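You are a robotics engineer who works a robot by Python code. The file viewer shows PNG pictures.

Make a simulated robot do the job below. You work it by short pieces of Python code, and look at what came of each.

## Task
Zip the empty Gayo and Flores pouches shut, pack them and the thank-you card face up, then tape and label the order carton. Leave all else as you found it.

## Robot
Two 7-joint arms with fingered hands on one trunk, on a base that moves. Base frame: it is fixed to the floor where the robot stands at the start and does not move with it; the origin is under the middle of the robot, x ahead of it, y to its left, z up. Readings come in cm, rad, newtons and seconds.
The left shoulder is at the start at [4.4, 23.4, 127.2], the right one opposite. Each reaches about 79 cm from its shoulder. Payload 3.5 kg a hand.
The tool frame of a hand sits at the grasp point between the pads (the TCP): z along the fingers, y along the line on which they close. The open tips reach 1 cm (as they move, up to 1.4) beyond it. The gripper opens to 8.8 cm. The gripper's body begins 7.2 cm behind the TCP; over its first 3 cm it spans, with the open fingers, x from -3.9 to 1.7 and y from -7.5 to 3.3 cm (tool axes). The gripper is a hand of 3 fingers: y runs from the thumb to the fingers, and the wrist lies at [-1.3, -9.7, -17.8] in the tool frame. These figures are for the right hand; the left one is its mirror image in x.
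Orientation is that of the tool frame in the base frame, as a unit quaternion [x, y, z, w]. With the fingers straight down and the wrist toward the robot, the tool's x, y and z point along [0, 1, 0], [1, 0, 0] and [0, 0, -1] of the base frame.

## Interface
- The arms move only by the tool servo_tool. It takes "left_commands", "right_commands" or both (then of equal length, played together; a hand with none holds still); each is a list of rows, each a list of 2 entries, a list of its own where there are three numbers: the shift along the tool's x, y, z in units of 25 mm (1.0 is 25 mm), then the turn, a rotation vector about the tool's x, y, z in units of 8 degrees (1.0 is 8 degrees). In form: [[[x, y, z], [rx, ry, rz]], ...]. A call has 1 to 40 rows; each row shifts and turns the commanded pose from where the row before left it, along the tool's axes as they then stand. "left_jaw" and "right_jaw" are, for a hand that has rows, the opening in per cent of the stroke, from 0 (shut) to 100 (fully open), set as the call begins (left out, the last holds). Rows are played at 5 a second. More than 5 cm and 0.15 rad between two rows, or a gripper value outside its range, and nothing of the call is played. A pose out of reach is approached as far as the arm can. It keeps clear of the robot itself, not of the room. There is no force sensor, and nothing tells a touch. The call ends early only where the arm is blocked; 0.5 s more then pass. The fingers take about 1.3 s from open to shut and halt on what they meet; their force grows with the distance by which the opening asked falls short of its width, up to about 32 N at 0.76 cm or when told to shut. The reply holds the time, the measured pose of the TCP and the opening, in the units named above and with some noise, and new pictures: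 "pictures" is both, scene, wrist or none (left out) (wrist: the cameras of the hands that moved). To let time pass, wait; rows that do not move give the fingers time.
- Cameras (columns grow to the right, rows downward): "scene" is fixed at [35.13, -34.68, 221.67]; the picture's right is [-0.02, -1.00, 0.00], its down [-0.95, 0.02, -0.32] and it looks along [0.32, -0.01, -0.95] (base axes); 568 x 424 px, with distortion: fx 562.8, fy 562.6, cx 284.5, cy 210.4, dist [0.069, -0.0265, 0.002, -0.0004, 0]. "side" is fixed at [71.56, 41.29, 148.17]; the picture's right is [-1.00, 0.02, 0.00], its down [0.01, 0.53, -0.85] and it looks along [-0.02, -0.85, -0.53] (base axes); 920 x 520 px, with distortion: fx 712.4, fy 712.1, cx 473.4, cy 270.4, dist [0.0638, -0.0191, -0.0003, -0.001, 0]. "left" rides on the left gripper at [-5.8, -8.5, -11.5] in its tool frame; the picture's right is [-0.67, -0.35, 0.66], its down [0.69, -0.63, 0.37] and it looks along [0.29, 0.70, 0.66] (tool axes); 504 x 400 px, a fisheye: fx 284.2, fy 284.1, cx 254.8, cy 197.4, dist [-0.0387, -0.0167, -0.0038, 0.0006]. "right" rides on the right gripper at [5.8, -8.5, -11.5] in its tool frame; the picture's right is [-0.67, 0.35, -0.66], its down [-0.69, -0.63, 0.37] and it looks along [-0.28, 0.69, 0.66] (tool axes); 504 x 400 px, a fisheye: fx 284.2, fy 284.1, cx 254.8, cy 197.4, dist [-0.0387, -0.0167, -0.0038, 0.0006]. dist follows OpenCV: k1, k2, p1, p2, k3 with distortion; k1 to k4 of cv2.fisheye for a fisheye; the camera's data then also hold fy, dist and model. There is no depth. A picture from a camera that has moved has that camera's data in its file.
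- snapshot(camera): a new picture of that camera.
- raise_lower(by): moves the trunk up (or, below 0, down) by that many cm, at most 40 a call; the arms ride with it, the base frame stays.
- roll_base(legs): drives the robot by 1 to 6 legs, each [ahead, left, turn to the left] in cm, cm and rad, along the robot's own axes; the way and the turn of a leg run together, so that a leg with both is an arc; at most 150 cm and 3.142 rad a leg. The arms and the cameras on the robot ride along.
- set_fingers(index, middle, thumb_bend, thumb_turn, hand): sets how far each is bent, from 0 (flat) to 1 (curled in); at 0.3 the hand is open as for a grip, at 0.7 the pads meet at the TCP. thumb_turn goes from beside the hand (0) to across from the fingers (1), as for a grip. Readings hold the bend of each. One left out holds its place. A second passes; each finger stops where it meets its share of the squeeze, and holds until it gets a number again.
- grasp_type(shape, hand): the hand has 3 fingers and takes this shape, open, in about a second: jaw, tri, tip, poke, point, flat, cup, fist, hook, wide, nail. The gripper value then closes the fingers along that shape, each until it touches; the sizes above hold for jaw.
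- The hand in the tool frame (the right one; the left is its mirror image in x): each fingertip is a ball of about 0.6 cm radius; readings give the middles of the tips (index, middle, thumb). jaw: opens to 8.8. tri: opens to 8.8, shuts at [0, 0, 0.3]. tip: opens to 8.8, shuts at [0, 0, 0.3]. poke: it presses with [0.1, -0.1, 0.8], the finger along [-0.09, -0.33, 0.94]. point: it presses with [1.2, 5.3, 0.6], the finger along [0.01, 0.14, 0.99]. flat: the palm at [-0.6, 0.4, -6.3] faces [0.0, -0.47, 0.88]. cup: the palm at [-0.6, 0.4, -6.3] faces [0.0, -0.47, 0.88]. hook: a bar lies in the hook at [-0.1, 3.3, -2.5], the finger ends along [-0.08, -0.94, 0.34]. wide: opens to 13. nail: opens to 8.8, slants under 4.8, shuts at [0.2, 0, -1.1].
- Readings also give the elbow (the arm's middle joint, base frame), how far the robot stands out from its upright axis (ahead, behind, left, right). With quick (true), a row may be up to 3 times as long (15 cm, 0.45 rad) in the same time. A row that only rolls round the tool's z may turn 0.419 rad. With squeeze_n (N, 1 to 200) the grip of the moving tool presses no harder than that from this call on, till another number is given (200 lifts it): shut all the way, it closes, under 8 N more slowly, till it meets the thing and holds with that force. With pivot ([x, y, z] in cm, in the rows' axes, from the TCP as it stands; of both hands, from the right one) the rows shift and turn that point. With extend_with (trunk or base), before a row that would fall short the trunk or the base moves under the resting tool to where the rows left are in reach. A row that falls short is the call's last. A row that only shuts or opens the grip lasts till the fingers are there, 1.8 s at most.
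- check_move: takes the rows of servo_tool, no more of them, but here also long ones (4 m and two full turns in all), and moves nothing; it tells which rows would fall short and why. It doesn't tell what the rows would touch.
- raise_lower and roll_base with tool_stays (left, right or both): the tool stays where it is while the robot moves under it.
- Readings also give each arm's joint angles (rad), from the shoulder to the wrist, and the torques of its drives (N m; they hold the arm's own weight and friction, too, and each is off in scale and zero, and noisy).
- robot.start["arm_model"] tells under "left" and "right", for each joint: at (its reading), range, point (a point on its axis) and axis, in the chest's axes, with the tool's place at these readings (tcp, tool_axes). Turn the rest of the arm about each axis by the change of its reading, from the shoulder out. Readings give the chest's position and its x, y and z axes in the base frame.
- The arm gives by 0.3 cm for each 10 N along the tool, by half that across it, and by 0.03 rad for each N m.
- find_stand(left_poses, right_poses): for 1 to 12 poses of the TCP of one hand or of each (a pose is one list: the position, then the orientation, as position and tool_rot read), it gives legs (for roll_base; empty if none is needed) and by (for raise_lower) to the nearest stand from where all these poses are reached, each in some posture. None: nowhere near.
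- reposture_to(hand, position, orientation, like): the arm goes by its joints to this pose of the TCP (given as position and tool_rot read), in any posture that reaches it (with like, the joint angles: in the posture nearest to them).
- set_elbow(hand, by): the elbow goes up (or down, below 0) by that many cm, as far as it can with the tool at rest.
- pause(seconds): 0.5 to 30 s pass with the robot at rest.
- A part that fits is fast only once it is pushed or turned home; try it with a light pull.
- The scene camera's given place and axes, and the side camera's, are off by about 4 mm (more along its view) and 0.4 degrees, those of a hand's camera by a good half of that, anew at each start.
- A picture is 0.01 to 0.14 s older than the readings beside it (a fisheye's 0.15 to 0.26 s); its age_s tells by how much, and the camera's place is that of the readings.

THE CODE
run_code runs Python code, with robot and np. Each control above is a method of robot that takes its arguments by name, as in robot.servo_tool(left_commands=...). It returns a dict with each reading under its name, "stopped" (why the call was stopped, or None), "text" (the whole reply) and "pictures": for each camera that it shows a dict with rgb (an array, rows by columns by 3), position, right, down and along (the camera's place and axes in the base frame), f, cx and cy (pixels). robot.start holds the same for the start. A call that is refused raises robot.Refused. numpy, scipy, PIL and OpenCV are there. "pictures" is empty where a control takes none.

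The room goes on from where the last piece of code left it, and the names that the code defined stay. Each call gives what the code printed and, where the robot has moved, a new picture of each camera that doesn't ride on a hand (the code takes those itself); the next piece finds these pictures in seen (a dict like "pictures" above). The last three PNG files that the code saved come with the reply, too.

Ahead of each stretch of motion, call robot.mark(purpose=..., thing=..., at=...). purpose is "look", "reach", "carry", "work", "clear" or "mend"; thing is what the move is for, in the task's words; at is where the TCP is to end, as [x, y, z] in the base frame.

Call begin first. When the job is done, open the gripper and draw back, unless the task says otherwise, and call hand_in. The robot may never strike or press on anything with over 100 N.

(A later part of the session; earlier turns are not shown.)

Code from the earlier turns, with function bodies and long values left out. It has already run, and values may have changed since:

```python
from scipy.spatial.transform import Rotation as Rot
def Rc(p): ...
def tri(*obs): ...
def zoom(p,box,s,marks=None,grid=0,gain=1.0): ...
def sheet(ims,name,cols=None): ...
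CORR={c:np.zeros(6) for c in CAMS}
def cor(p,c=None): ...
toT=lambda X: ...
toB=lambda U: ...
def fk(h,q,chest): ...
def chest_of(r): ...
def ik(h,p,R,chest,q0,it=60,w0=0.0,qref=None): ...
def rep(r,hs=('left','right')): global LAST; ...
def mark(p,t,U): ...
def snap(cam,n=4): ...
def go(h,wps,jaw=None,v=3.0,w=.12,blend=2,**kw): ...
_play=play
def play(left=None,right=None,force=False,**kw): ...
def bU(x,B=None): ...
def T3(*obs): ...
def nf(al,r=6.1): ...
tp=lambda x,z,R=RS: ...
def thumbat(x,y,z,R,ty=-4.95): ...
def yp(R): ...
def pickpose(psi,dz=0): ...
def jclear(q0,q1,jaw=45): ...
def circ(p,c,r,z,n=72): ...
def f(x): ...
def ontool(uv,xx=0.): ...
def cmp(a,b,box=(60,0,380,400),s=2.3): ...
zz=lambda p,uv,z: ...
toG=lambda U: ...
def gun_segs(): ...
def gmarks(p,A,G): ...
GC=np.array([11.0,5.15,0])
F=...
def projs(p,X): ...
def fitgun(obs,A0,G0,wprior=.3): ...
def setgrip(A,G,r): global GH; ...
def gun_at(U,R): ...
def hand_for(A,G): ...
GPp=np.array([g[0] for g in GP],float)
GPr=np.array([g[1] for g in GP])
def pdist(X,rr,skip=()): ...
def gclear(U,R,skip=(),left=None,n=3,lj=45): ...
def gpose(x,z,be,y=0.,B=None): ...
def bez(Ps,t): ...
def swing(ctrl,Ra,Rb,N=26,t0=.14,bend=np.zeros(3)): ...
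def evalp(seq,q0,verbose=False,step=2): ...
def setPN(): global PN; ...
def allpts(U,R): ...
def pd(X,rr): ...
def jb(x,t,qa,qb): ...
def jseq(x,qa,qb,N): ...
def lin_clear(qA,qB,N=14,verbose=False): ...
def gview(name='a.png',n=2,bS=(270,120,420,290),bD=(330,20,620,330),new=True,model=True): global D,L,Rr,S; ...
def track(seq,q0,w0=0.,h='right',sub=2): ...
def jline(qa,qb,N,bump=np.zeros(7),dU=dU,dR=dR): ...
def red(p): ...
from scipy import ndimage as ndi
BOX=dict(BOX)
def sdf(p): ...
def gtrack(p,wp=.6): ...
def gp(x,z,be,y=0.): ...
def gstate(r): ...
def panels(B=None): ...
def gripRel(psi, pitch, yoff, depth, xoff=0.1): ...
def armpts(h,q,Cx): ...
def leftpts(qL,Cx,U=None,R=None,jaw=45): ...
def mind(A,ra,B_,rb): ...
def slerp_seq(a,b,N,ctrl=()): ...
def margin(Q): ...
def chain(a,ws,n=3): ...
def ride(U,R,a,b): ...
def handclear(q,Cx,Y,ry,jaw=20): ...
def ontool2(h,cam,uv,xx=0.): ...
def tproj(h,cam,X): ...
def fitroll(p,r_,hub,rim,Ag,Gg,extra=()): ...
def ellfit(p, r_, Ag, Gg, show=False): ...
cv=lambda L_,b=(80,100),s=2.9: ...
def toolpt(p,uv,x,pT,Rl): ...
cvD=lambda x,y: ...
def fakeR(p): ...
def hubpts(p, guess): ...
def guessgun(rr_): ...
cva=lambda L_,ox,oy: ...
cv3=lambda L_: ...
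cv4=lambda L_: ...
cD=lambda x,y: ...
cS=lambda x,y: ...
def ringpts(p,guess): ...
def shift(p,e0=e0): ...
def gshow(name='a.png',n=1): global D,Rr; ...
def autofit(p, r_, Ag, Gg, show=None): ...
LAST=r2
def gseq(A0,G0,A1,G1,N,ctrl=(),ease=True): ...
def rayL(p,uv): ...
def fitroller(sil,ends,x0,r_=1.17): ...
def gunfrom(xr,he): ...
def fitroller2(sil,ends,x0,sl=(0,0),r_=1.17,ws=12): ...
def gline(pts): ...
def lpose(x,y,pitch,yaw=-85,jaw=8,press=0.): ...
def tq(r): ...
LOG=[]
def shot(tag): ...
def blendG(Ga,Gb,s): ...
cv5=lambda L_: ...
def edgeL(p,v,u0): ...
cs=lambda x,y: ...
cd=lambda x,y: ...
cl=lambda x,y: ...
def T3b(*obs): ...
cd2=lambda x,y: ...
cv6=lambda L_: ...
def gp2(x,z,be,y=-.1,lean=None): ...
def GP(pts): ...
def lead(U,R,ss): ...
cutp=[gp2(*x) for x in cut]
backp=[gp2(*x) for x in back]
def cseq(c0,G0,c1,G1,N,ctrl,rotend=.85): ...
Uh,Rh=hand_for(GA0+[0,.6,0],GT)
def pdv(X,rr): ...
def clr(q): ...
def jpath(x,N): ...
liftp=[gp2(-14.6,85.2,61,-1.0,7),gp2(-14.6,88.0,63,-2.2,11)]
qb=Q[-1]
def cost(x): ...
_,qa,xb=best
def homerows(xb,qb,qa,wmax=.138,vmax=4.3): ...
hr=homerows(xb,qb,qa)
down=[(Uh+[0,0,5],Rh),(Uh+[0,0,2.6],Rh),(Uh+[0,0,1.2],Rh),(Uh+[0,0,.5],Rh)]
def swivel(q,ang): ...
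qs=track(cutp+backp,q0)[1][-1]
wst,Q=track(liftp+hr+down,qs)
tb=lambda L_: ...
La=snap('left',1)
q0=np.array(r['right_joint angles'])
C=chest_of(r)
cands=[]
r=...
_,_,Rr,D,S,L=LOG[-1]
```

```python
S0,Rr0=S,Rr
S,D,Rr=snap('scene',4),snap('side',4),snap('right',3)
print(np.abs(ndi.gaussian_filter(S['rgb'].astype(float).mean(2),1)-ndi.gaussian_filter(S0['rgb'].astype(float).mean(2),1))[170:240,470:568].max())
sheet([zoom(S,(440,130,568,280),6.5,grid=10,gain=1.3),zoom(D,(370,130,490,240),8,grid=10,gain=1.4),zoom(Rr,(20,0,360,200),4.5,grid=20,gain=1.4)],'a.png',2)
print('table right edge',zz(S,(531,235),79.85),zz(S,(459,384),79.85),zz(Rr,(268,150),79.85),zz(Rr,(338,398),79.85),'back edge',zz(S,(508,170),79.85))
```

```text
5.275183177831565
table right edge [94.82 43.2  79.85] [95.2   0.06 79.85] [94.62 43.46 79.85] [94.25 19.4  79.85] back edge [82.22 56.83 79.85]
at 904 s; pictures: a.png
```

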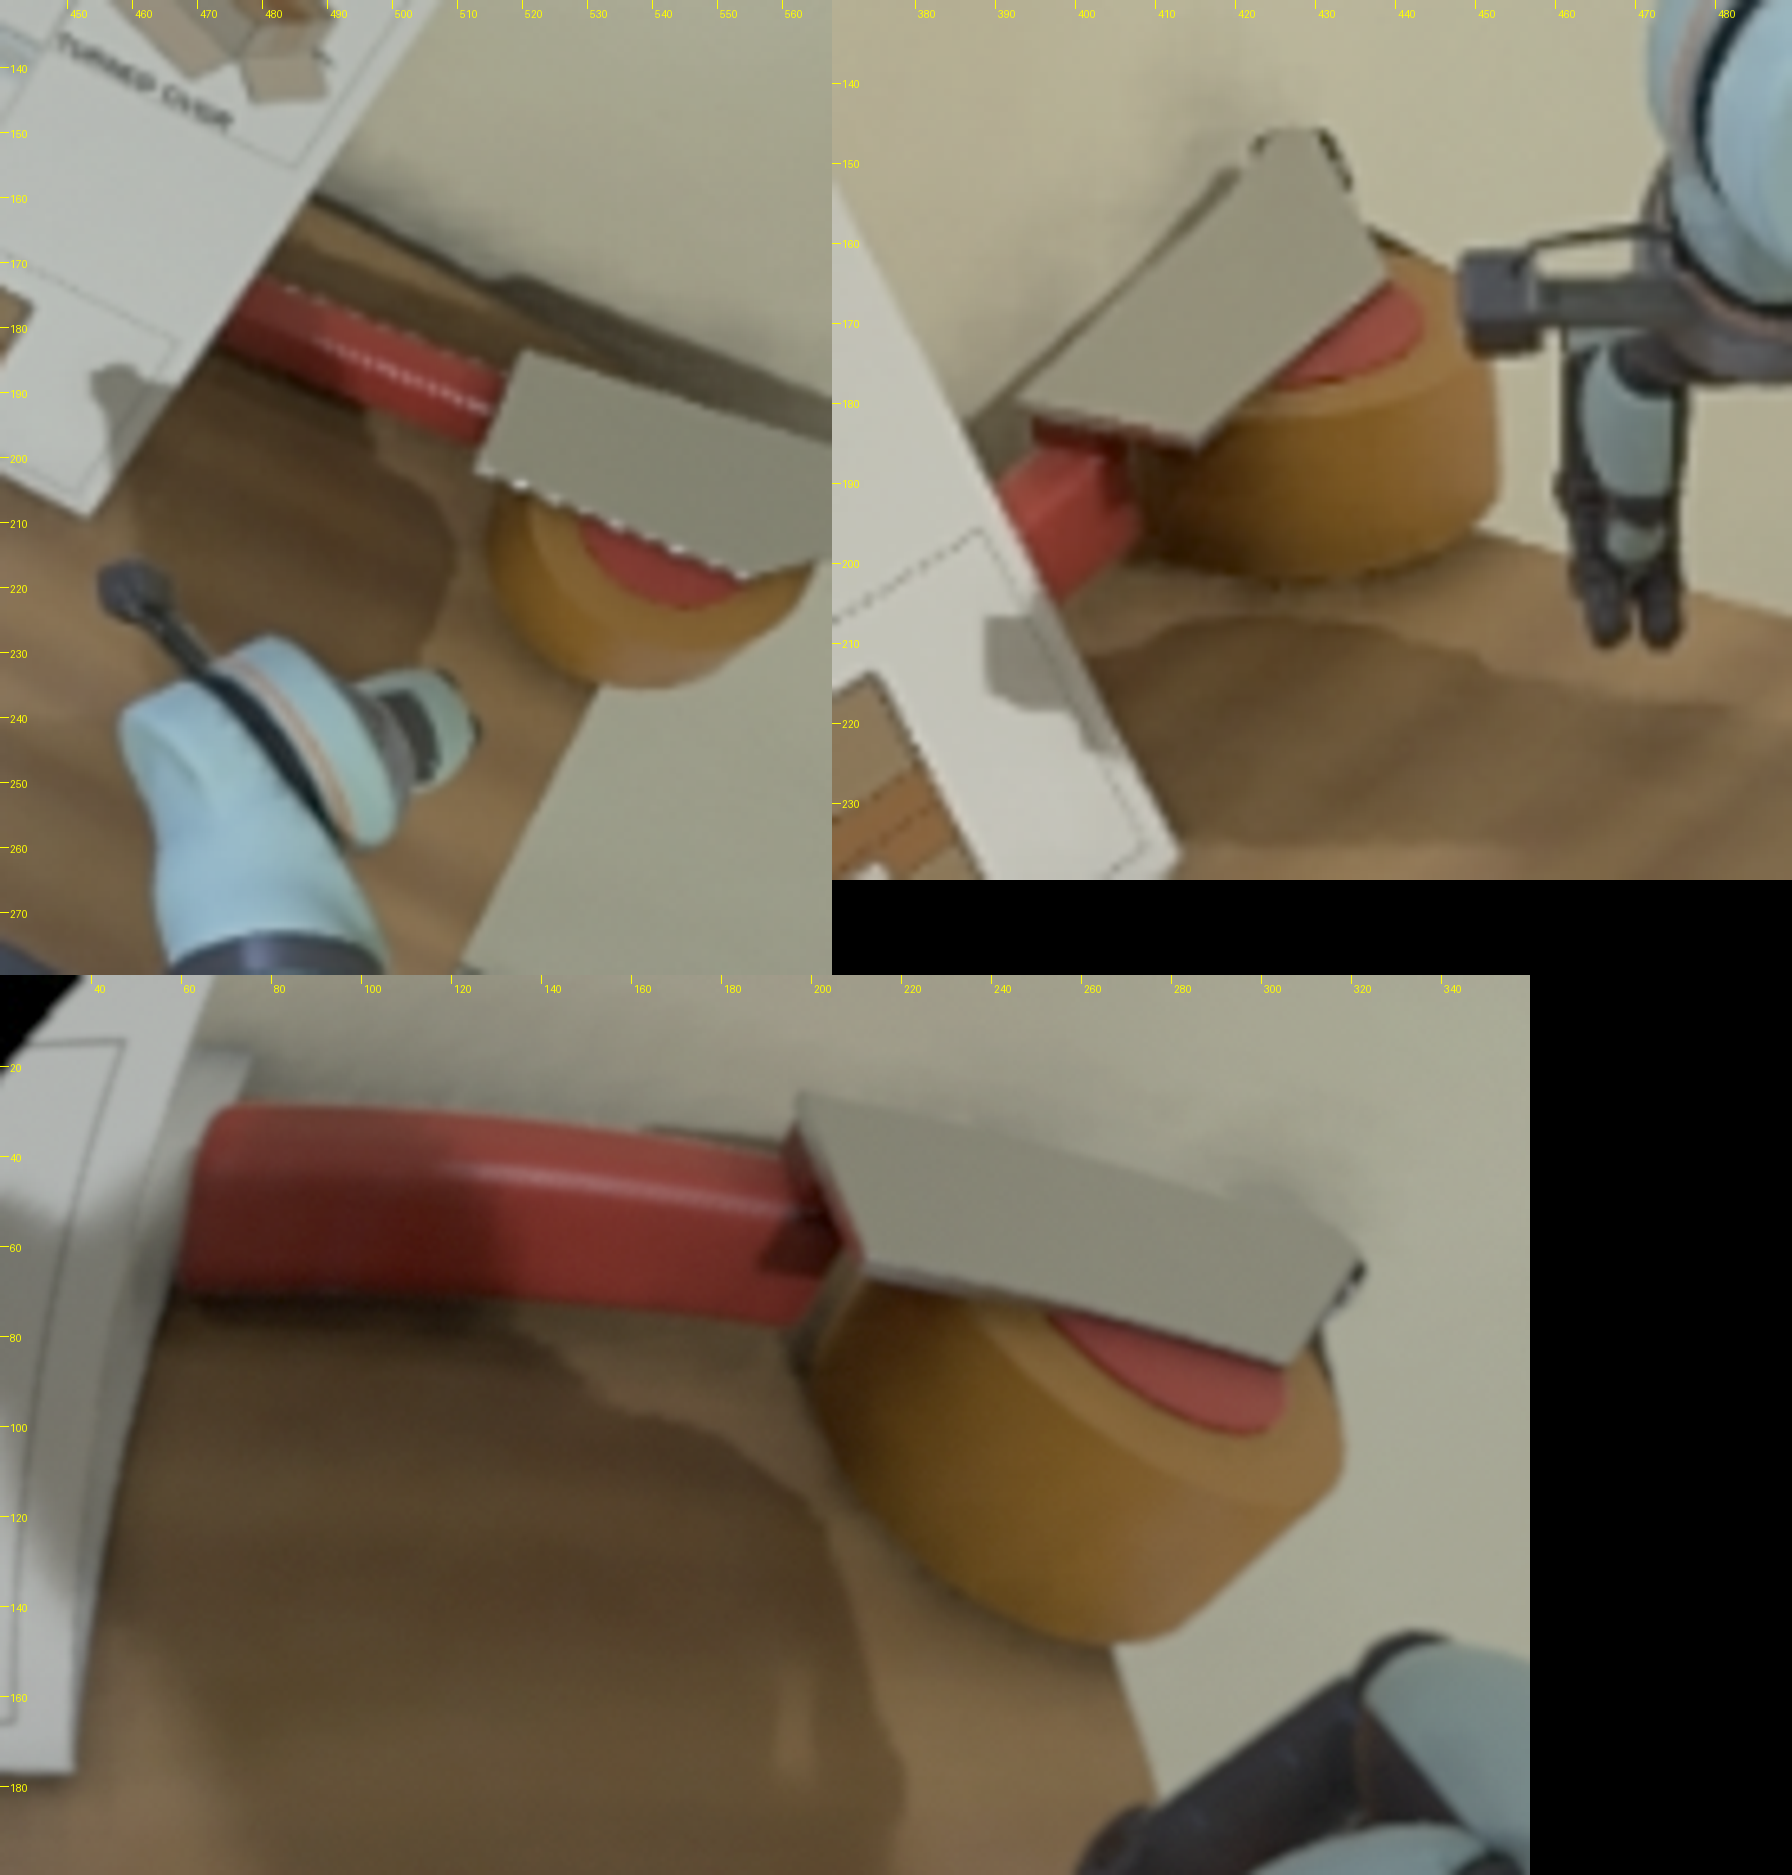

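```python
cs=lambda x,y:(440+(x+.5)/6.5-.5,130+(y+.5)/6.5-.5); cd=lambda x,y:(370+(x-832+.5)/8-.5,130+(y+.5)/8-.5); cr=lambda x,y:(20+(x+.5)/4.5-.5,(y-975+.5)/4.5-.5)
def TT(*obs):
    X,e=tri(*[(cor(p),np.array(uv,float)) for p,uv in obs]); return toT(X).round(2),e
print('pc1',TT((S,cs(525,350)),(D,cd(1012,400)),(Rr,cr(800,1092))))
print('pc2',TT((S,cs(475,472)),(D,cd(1198,447)),(Rr,cr(866,1265))))
print('pc3',TT((S,cs(748,578)),(D,cd(1390,278)),(Rr,cr(1285,1363))))
print('tip',TT((D,cd(1318,128)),(Rr,cr(1362,1255))))
Gg=np.array([[-1,0,0],[0,-1,0],[0,0,1.]]).T; Ag=np.array([105,54,83.])
ob=[(S,cs(525,350),'pc1',1.5),(S,cs(475,472),'pc2',1.5),(D,cd(1012,400),'pc1',1.5),(D,cd(1198,447),'pc2',1.5),(Rr,cr(800,1092),'pc1'),(Rr,cr(866,1265),'pc2')]
ob+=[(S,cs(*x),'rim') for x in [(490,560),(510,625),(560,670),(640,688)]]+[(D,cd(*x),'rim') for x in [(1200,568),(1300,580),(1400,565),(1470,530)]]+[(Rr,cr(*x),'rim',.7) for x in [(820,1420),(880,1520),(970,1600),(1060,1637),(1130,1643)]]
AU,GU,res,x=fitgun(ob,Ag,Gg,.03); print(AU,GU.round(3),res,'roll centre',AU+GU@GC,'handle end',AU+GU@[29.3,.55,0],'root',AU+GU@[17.5,1.9,0])
print('sign bottom',zz(S,cs(88,517),80.1),zz(S,(315.5,137),80.1),'top',TT((S,(515,117)),(D,(340,95))),TT((S,(349,39)),(D,(148,173))))
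sheet([zoom(S,(440,130,568,280),6.5,grid=10,gain=1.3,marks=gmarks(S,AU,GU)[::2]),zoom(D,(370,130,490,240),8,grid=10,gain=1.4,marks=gmarks(D,AU,GU)[::2]),zoom(Rr,(20,0,360,200),4.5,grid=20,gain=1.4,marks=np.vstack([gmarks(Rr,AU,GU)[::2],projs(Rr,[AU+GU@F[k] for k in('h1','h3','hend')])]))],'a.png',2)
```

```text
pc1 (array([85.58, 52.04, 85.11]), [0.4, 0.2, 1.6])
pc2 (array([86.05, 46.37, 85.07]), [0.5, 0.3, 2.3])
pc3 (array([96.59, 47.59, 85.59]), [0.5, 0.6, 2.6])
tip (array([102.91,  54.38,  86.27]), [0.8, 1.4])
[103.3   55.34  82.91] [[-0.99  0.17 -0.02]
 [-0.17 -0.99 -0.02]
 [-0.02 -0.01  1.  ]] [-1.2 -0.3 -0.6 -1.3  0.1  0.5 -1.2 -0.3  0.9  0.1  0.6  0.8 -1.   0.5  0.9  0.7 -0.3 -0.1 -0.   0.1  0.4  0.1  0.3 -0.4 -0.7] roll centre [93.31 48.44 82.63] handle end [74.5  49.95 82.34] root [86.36 50.57 82.55]
sign bottom [74.7  38.98 80.1 ] [33.04 38.03 80.1 ] top (array([ 74.33,  54.08, 106.16]), [1.1, 1.3]) (array([ 32.15,  52.33, 106.67]), [0.7, 1.2])
at 904 s; pictures: a.png
```

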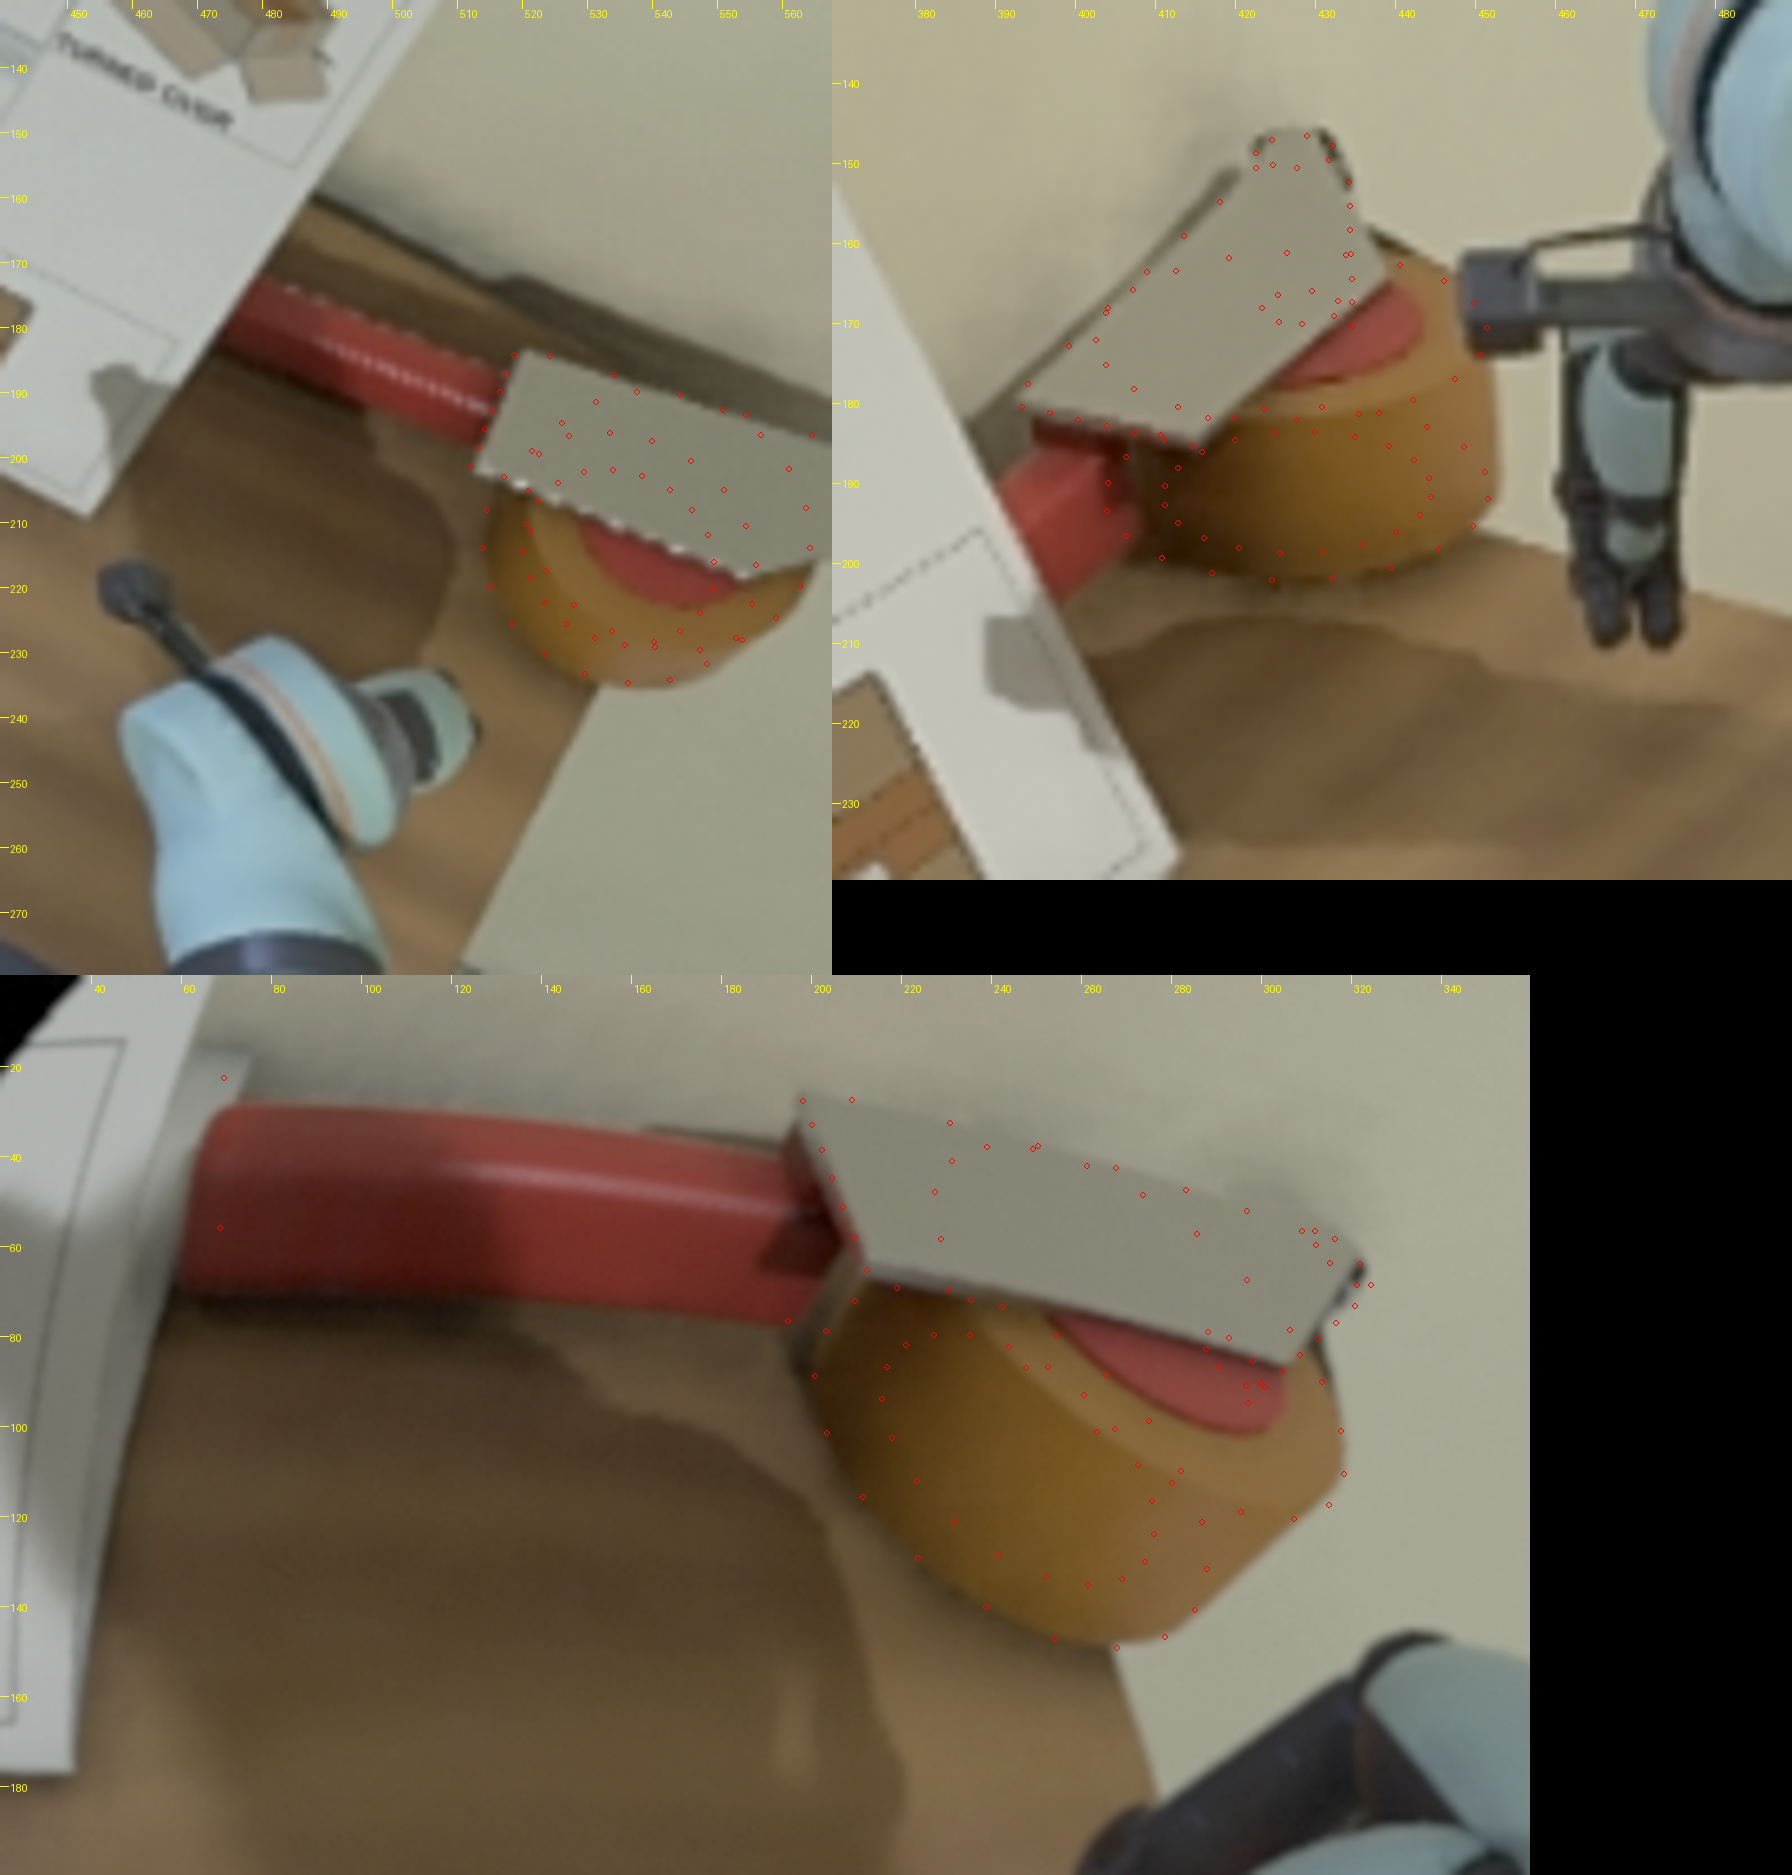

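```python
import inspect
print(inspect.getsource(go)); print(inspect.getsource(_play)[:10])
S=snap('scene');D=snap('side');Lc=snap('left');Rc=snap('right')
sheet([zoom(S,(0,0,568,424),1.6,grid=50),zoom(Rc,(0,0,504,400),1.7,grid=50),zoom(D,(0,0,920,520),1.0,grid=50),zoom(Lc,(0,0,504,400),1.5,grid=50)],'a.png',2)
rep(LAST)
print(LAST['text'])
```

```text
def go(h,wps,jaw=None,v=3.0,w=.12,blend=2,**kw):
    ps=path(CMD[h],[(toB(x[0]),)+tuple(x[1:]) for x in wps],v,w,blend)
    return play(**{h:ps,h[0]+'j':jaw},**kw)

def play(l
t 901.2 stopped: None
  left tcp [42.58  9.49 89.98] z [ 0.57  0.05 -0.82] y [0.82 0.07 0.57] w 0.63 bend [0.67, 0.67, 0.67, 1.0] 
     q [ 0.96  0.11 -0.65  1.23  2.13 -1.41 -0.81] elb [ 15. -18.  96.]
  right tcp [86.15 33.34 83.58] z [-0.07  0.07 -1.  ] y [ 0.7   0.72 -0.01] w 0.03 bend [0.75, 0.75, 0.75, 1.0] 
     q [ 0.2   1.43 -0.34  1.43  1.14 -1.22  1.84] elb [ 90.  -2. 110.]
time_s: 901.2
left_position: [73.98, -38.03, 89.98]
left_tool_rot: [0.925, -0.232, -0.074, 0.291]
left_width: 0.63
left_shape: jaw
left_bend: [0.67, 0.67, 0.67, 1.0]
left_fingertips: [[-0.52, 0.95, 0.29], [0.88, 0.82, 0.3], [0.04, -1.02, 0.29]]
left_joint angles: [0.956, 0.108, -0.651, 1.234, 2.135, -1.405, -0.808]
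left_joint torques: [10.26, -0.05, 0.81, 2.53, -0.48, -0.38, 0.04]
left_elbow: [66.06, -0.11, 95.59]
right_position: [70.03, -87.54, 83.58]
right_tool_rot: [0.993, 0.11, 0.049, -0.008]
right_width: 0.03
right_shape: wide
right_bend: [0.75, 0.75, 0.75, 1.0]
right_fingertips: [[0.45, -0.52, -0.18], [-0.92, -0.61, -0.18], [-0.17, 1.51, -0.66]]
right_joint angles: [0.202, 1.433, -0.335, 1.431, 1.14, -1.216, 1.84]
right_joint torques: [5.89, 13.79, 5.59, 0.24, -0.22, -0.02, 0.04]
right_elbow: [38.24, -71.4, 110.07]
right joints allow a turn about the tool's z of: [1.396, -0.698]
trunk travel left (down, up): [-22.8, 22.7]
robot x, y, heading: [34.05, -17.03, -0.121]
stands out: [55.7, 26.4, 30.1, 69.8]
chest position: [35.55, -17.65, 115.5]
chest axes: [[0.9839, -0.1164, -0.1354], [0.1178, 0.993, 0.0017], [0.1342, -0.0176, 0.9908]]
at 904 s; pictures: a.png
```

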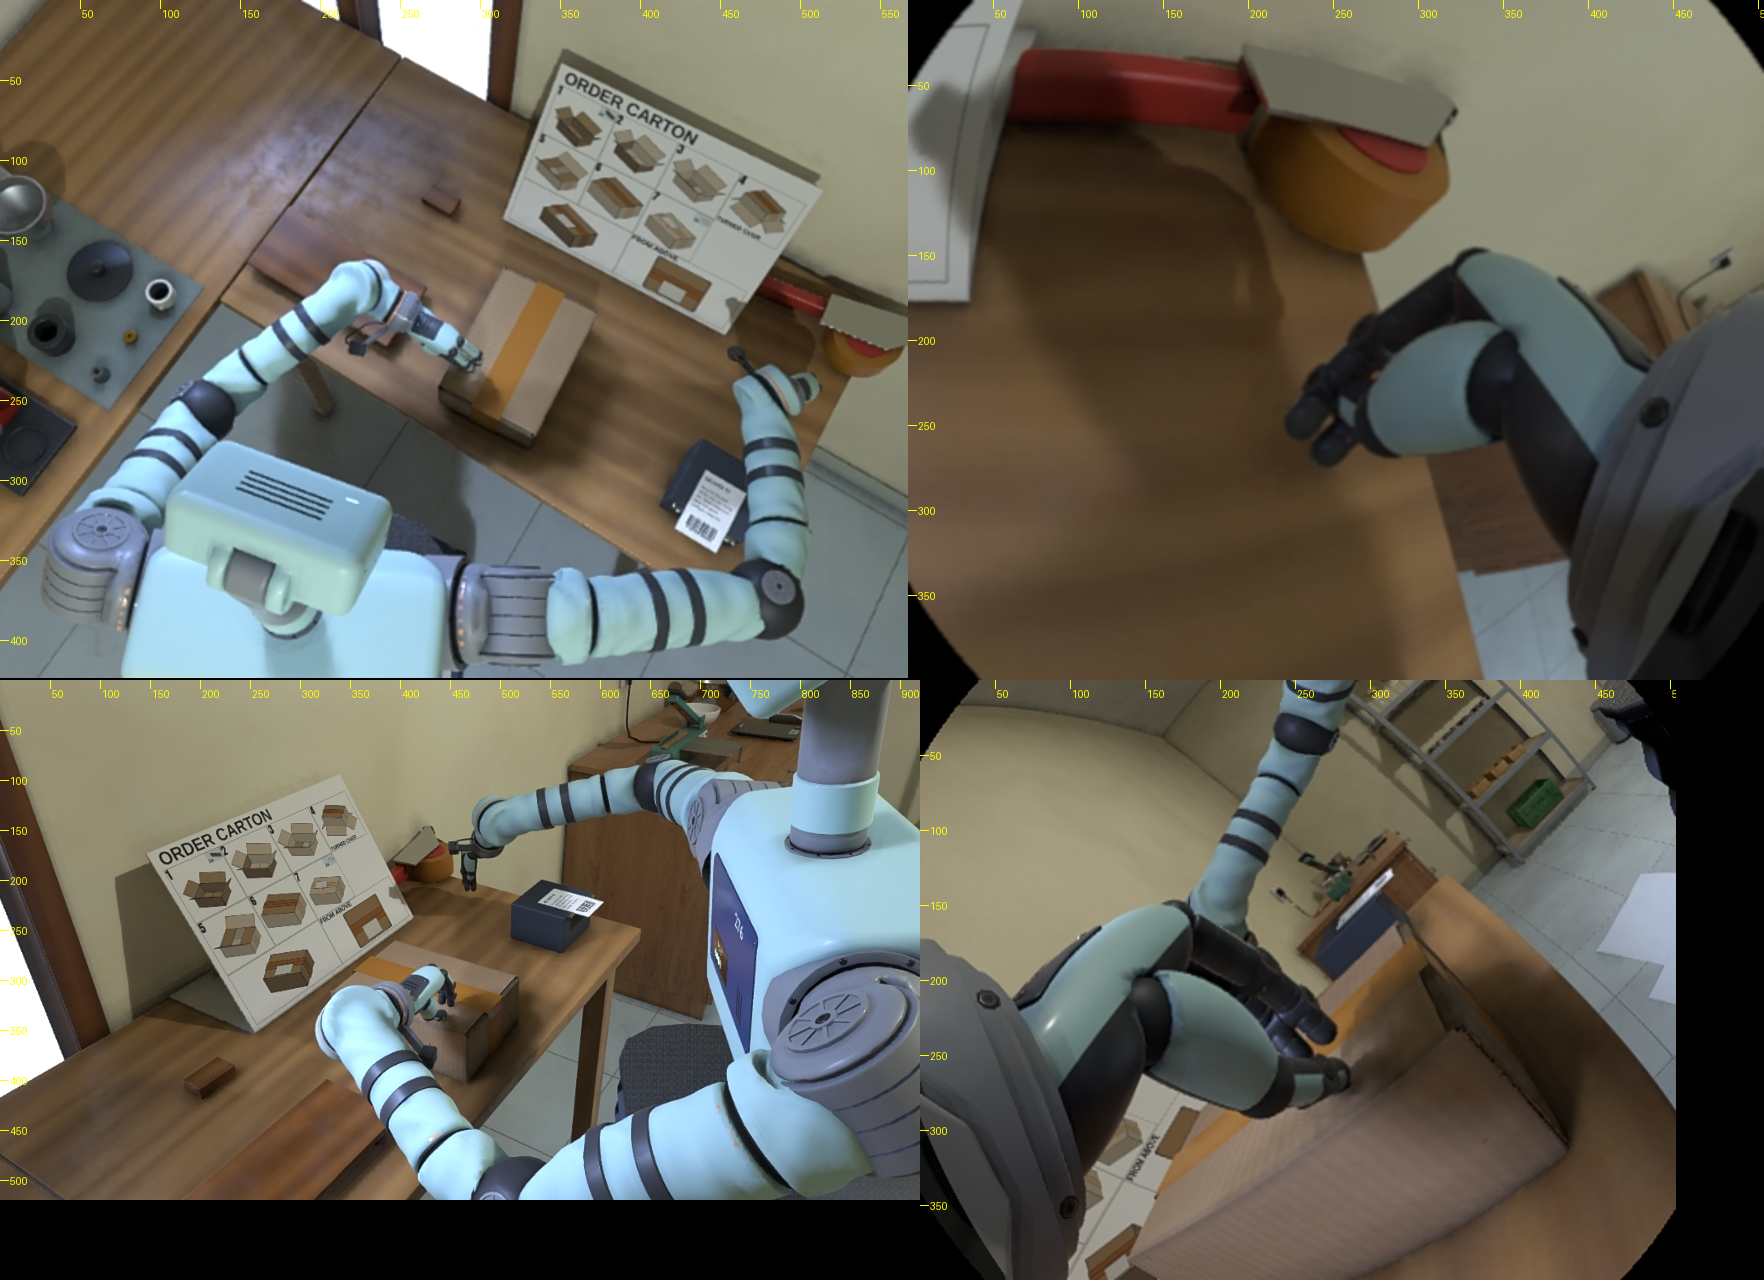

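```python
print(GPp.round(1),GPr)
sheet([zoom(S,(440,140,568,260),7,grid=10,gain=1.3),zoom(Rc,(20,0,340,170),3,grid=20,gain=1.3),zoom(D,(360,110,520,240),5.6,grid=10,gain=1.3),zoom(S,(260,160,390,290),6,grid=10,gain=1.5)],'b.png',2)
```

```text
[[ 0.   0.  -1.5]
 [ 0.   0.   0. ]
 [ 0.   0.   1.7]
 [15.3  5.2 -1.4]
 [15.3  5.2  1.6]
 [15.   6.8 -1.4]
 [15.   6.8  1.6]
 [14.   8.2 -1.4]
 [14.   8.2  1.6]
 [12.6  9.1 -1.4]
 [12.6  9.1  1.6]
 [11.   9.4 -1.4]
 [11.   9.4  1.6]
 [ 9.4  9.1 -1.4]
 [ 9.4  9.1  1.6]
 [ 8.   8.2 -1.4]
 [ 8.   8.2  1.6]
 [ 7.   6.8 -1.4]
 [ 7.   6.8  1.6]
 [ 6.7  5.2 -1.4]
 [ 6.7  5.2  1.6]
 [ 7.   3.5 -1.4]
 [ 7.   3.5  1.6]
 [ 8.   2.1 -1.4]
 [ 8.   2.1  1.6]
 [ 9.4  1.2 -1.4]
 [ 9.4  1.2  1.6]
 [11.   0.9 -1.4]
 [11.   0.9  1.6]
 [12.6  1.2 -1.4]
 [12.6  1.2  1.6]
 [14.   2.1 -1.4]
 [14.   2.1  1.6]
 [15.   3.5 -1.4]
 [15.   3.5  1.6]
 [17.5  1.9 -0.8]
 [17.5  1.9  0.8]
 [21.   1.5 -0.8]
 [21.   1.5  0.8]
 [24.5  1.1 -0.8]
 [24.5  1.1  0.8]
 [28.   0.7 -0.8]
 [28.   0.7  0.8]
 [18.   0.6  2.4]
 [18.3  5.6  2.4]
 [ 1.4  2.5  2.4]
 [ 1.4  2.5 -2.4]
 [ 5.   0.   2.6]] [1.2  1.2  1.2  1.25 1.25 1.25 1.25 1.25 1.25 1.25 1.25 1.25 1.25 1.25 1.25 1.25 1.25 1.25 1.25 1.25 1.25 1.25 1.25 1.25 1.25 1.25 1.25 1.25 1.25 1.25 1.25 1.25 1.25 1.25 1.25 1.3  1.3  1.3  1.3
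 1.3  1.3  1.3  1.3  0.5  0.5  0.2  0.2  0.3 ]
at 904 s; pictures: b.png
```

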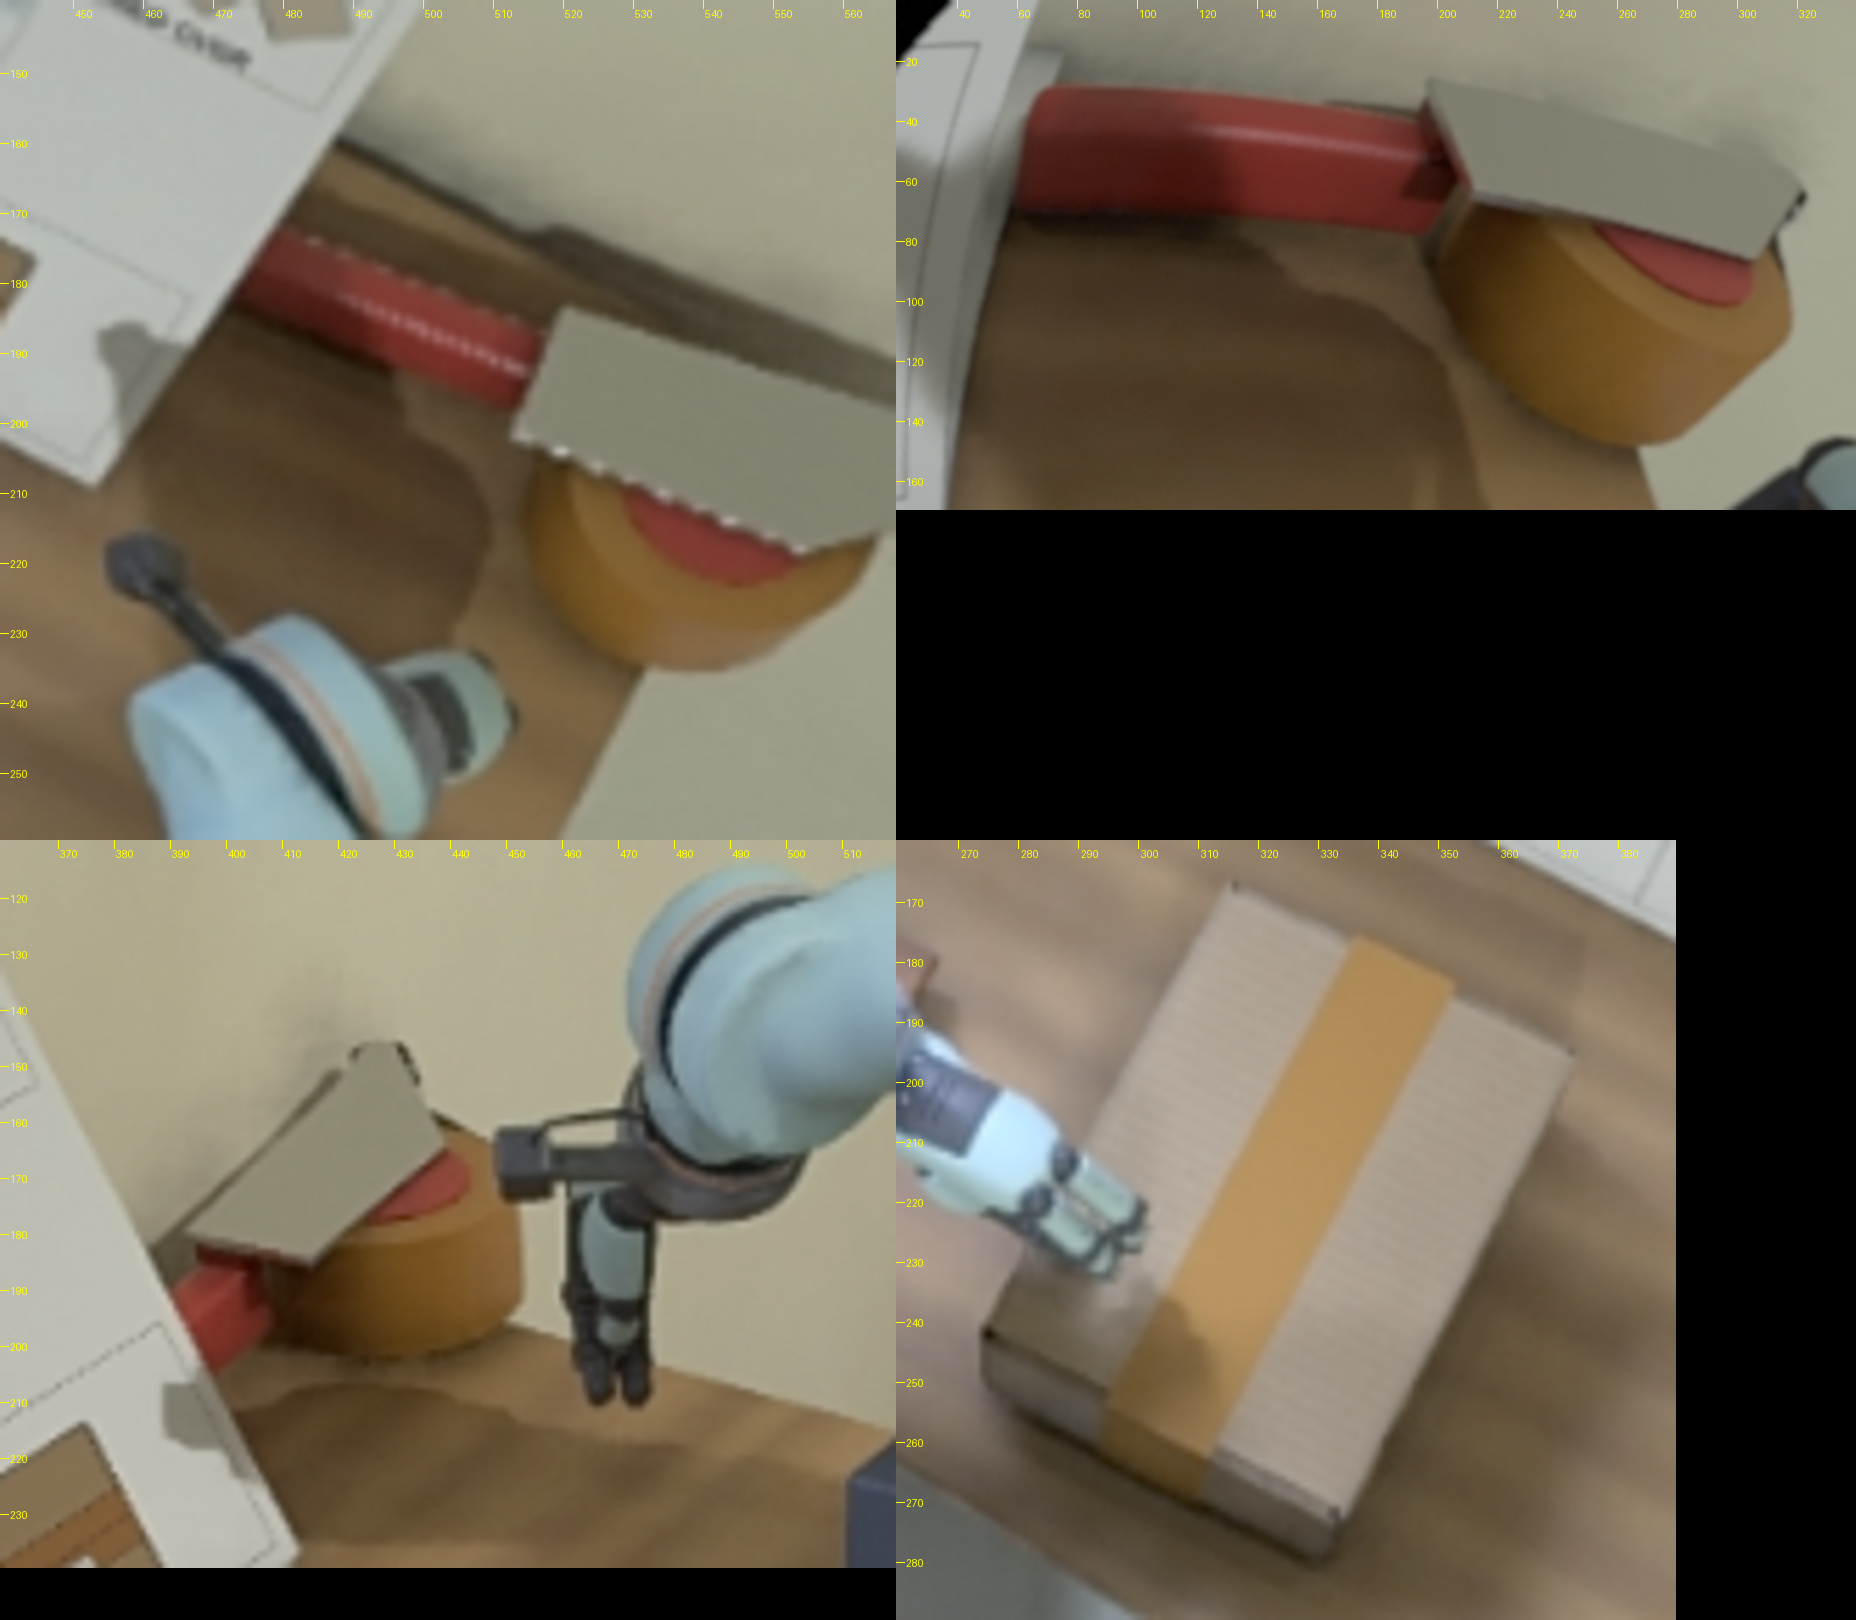

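```python
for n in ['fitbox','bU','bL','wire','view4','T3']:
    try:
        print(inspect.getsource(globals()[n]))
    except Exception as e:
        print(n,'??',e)
print(BOX, CORR)
print(toT(D['position']),toT(S['position']),toT(Lc['position']))
def boxc(B,z=88.4):
    return np.array([bU([sx*11.17,sy*8.0,zz_],B) for zz_ in (z,79.85) for sx,sy in((1,1),(1,-1),(-1,-1),(-1,1))])
Xc=boxc(BOX)
sheet([zoom(S,(260,160,390,290),7,grid=10,gain=1.5,marks=projs(S,Xc)),zoom(D,(320,250,540,410),4.4,grid=10,gain=1.6,marks=projs(D,Xc)),zoom(Lc,(230,170,470,400),3.8,grid=20,gain=1.7,marks=projs(Lc,Xc)),zoom(D,(440,280,530,380),9,grid=10,gain=2.0)],'c.png',2)
```

```text
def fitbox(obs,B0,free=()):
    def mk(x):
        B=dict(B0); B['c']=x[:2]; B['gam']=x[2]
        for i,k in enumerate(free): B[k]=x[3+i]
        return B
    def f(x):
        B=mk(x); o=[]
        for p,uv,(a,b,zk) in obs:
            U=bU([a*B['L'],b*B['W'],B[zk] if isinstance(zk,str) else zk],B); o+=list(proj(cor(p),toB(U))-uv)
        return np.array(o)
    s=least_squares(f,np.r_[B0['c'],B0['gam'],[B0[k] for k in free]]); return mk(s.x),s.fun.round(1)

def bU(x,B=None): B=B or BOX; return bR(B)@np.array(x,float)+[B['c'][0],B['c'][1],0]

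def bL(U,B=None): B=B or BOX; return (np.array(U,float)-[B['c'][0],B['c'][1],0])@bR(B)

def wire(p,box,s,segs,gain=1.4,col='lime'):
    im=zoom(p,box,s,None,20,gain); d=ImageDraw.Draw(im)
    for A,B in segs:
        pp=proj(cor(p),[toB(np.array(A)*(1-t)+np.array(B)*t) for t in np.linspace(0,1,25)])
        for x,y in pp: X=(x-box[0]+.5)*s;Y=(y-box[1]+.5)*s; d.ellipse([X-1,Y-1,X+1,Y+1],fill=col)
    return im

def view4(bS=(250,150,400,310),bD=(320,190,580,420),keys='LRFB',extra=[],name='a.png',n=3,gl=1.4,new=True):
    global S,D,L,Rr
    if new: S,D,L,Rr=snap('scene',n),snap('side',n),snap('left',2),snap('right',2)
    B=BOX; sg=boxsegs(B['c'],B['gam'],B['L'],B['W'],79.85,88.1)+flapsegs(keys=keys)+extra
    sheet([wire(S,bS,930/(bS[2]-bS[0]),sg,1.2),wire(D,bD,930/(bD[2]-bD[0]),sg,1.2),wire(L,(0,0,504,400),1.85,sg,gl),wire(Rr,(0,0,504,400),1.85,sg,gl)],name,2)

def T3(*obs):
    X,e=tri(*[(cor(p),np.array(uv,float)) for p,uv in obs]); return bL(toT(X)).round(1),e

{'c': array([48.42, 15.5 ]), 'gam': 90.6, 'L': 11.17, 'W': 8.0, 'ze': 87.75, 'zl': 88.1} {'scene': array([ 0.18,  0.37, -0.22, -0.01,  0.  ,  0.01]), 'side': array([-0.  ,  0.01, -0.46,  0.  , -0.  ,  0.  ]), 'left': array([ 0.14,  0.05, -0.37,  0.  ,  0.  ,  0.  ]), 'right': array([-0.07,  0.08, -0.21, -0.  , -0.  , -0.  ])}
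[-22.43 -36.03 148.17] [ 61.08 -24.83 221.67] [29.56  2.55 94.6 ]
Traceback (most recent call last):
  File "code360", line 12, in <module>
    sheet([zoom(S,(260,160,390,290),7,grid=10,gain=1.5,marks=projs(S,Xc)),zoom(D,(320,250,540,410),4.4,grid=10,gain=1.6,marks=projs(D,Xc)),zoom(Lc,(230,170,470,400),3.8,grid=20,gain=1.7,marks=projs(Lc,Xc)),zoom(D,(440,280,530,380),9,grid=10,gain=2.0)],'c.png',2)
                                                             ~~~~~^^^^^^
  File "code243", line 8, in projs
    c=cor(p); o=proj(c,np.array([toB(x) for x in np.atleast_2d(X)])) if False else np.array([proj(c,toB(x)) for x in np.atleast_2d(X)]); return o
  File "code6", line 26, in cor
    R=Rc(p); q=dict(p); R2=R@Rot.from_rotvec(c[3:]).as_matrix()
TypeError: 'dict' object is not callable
at 904 s; pictures: none, as the robot has not moved
```

```python
Rr=Rc; L=Lc
def Rc(p): return np.array([p['right'],p['down'],p['along']],float).T
Xc=boxc(BOX)
sheet([zoom(S,(260,160,390,290),7,grid=10,gain=1.5,marks=projs(S,Xc)),zoom(D,(320,250,540,410),4.4,grid=10,gain=1.6,marks=projs(D,Xc)),zoom(L,(230,170,470,400),3.8,grid=20,gain=1.7,marks=projs(L,Xc)),zoom(D,(440,280,530,380),9,grid=10,gain=2.0)],'c.png',2)
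```

```text
at 904 s; pictures: c.png
```

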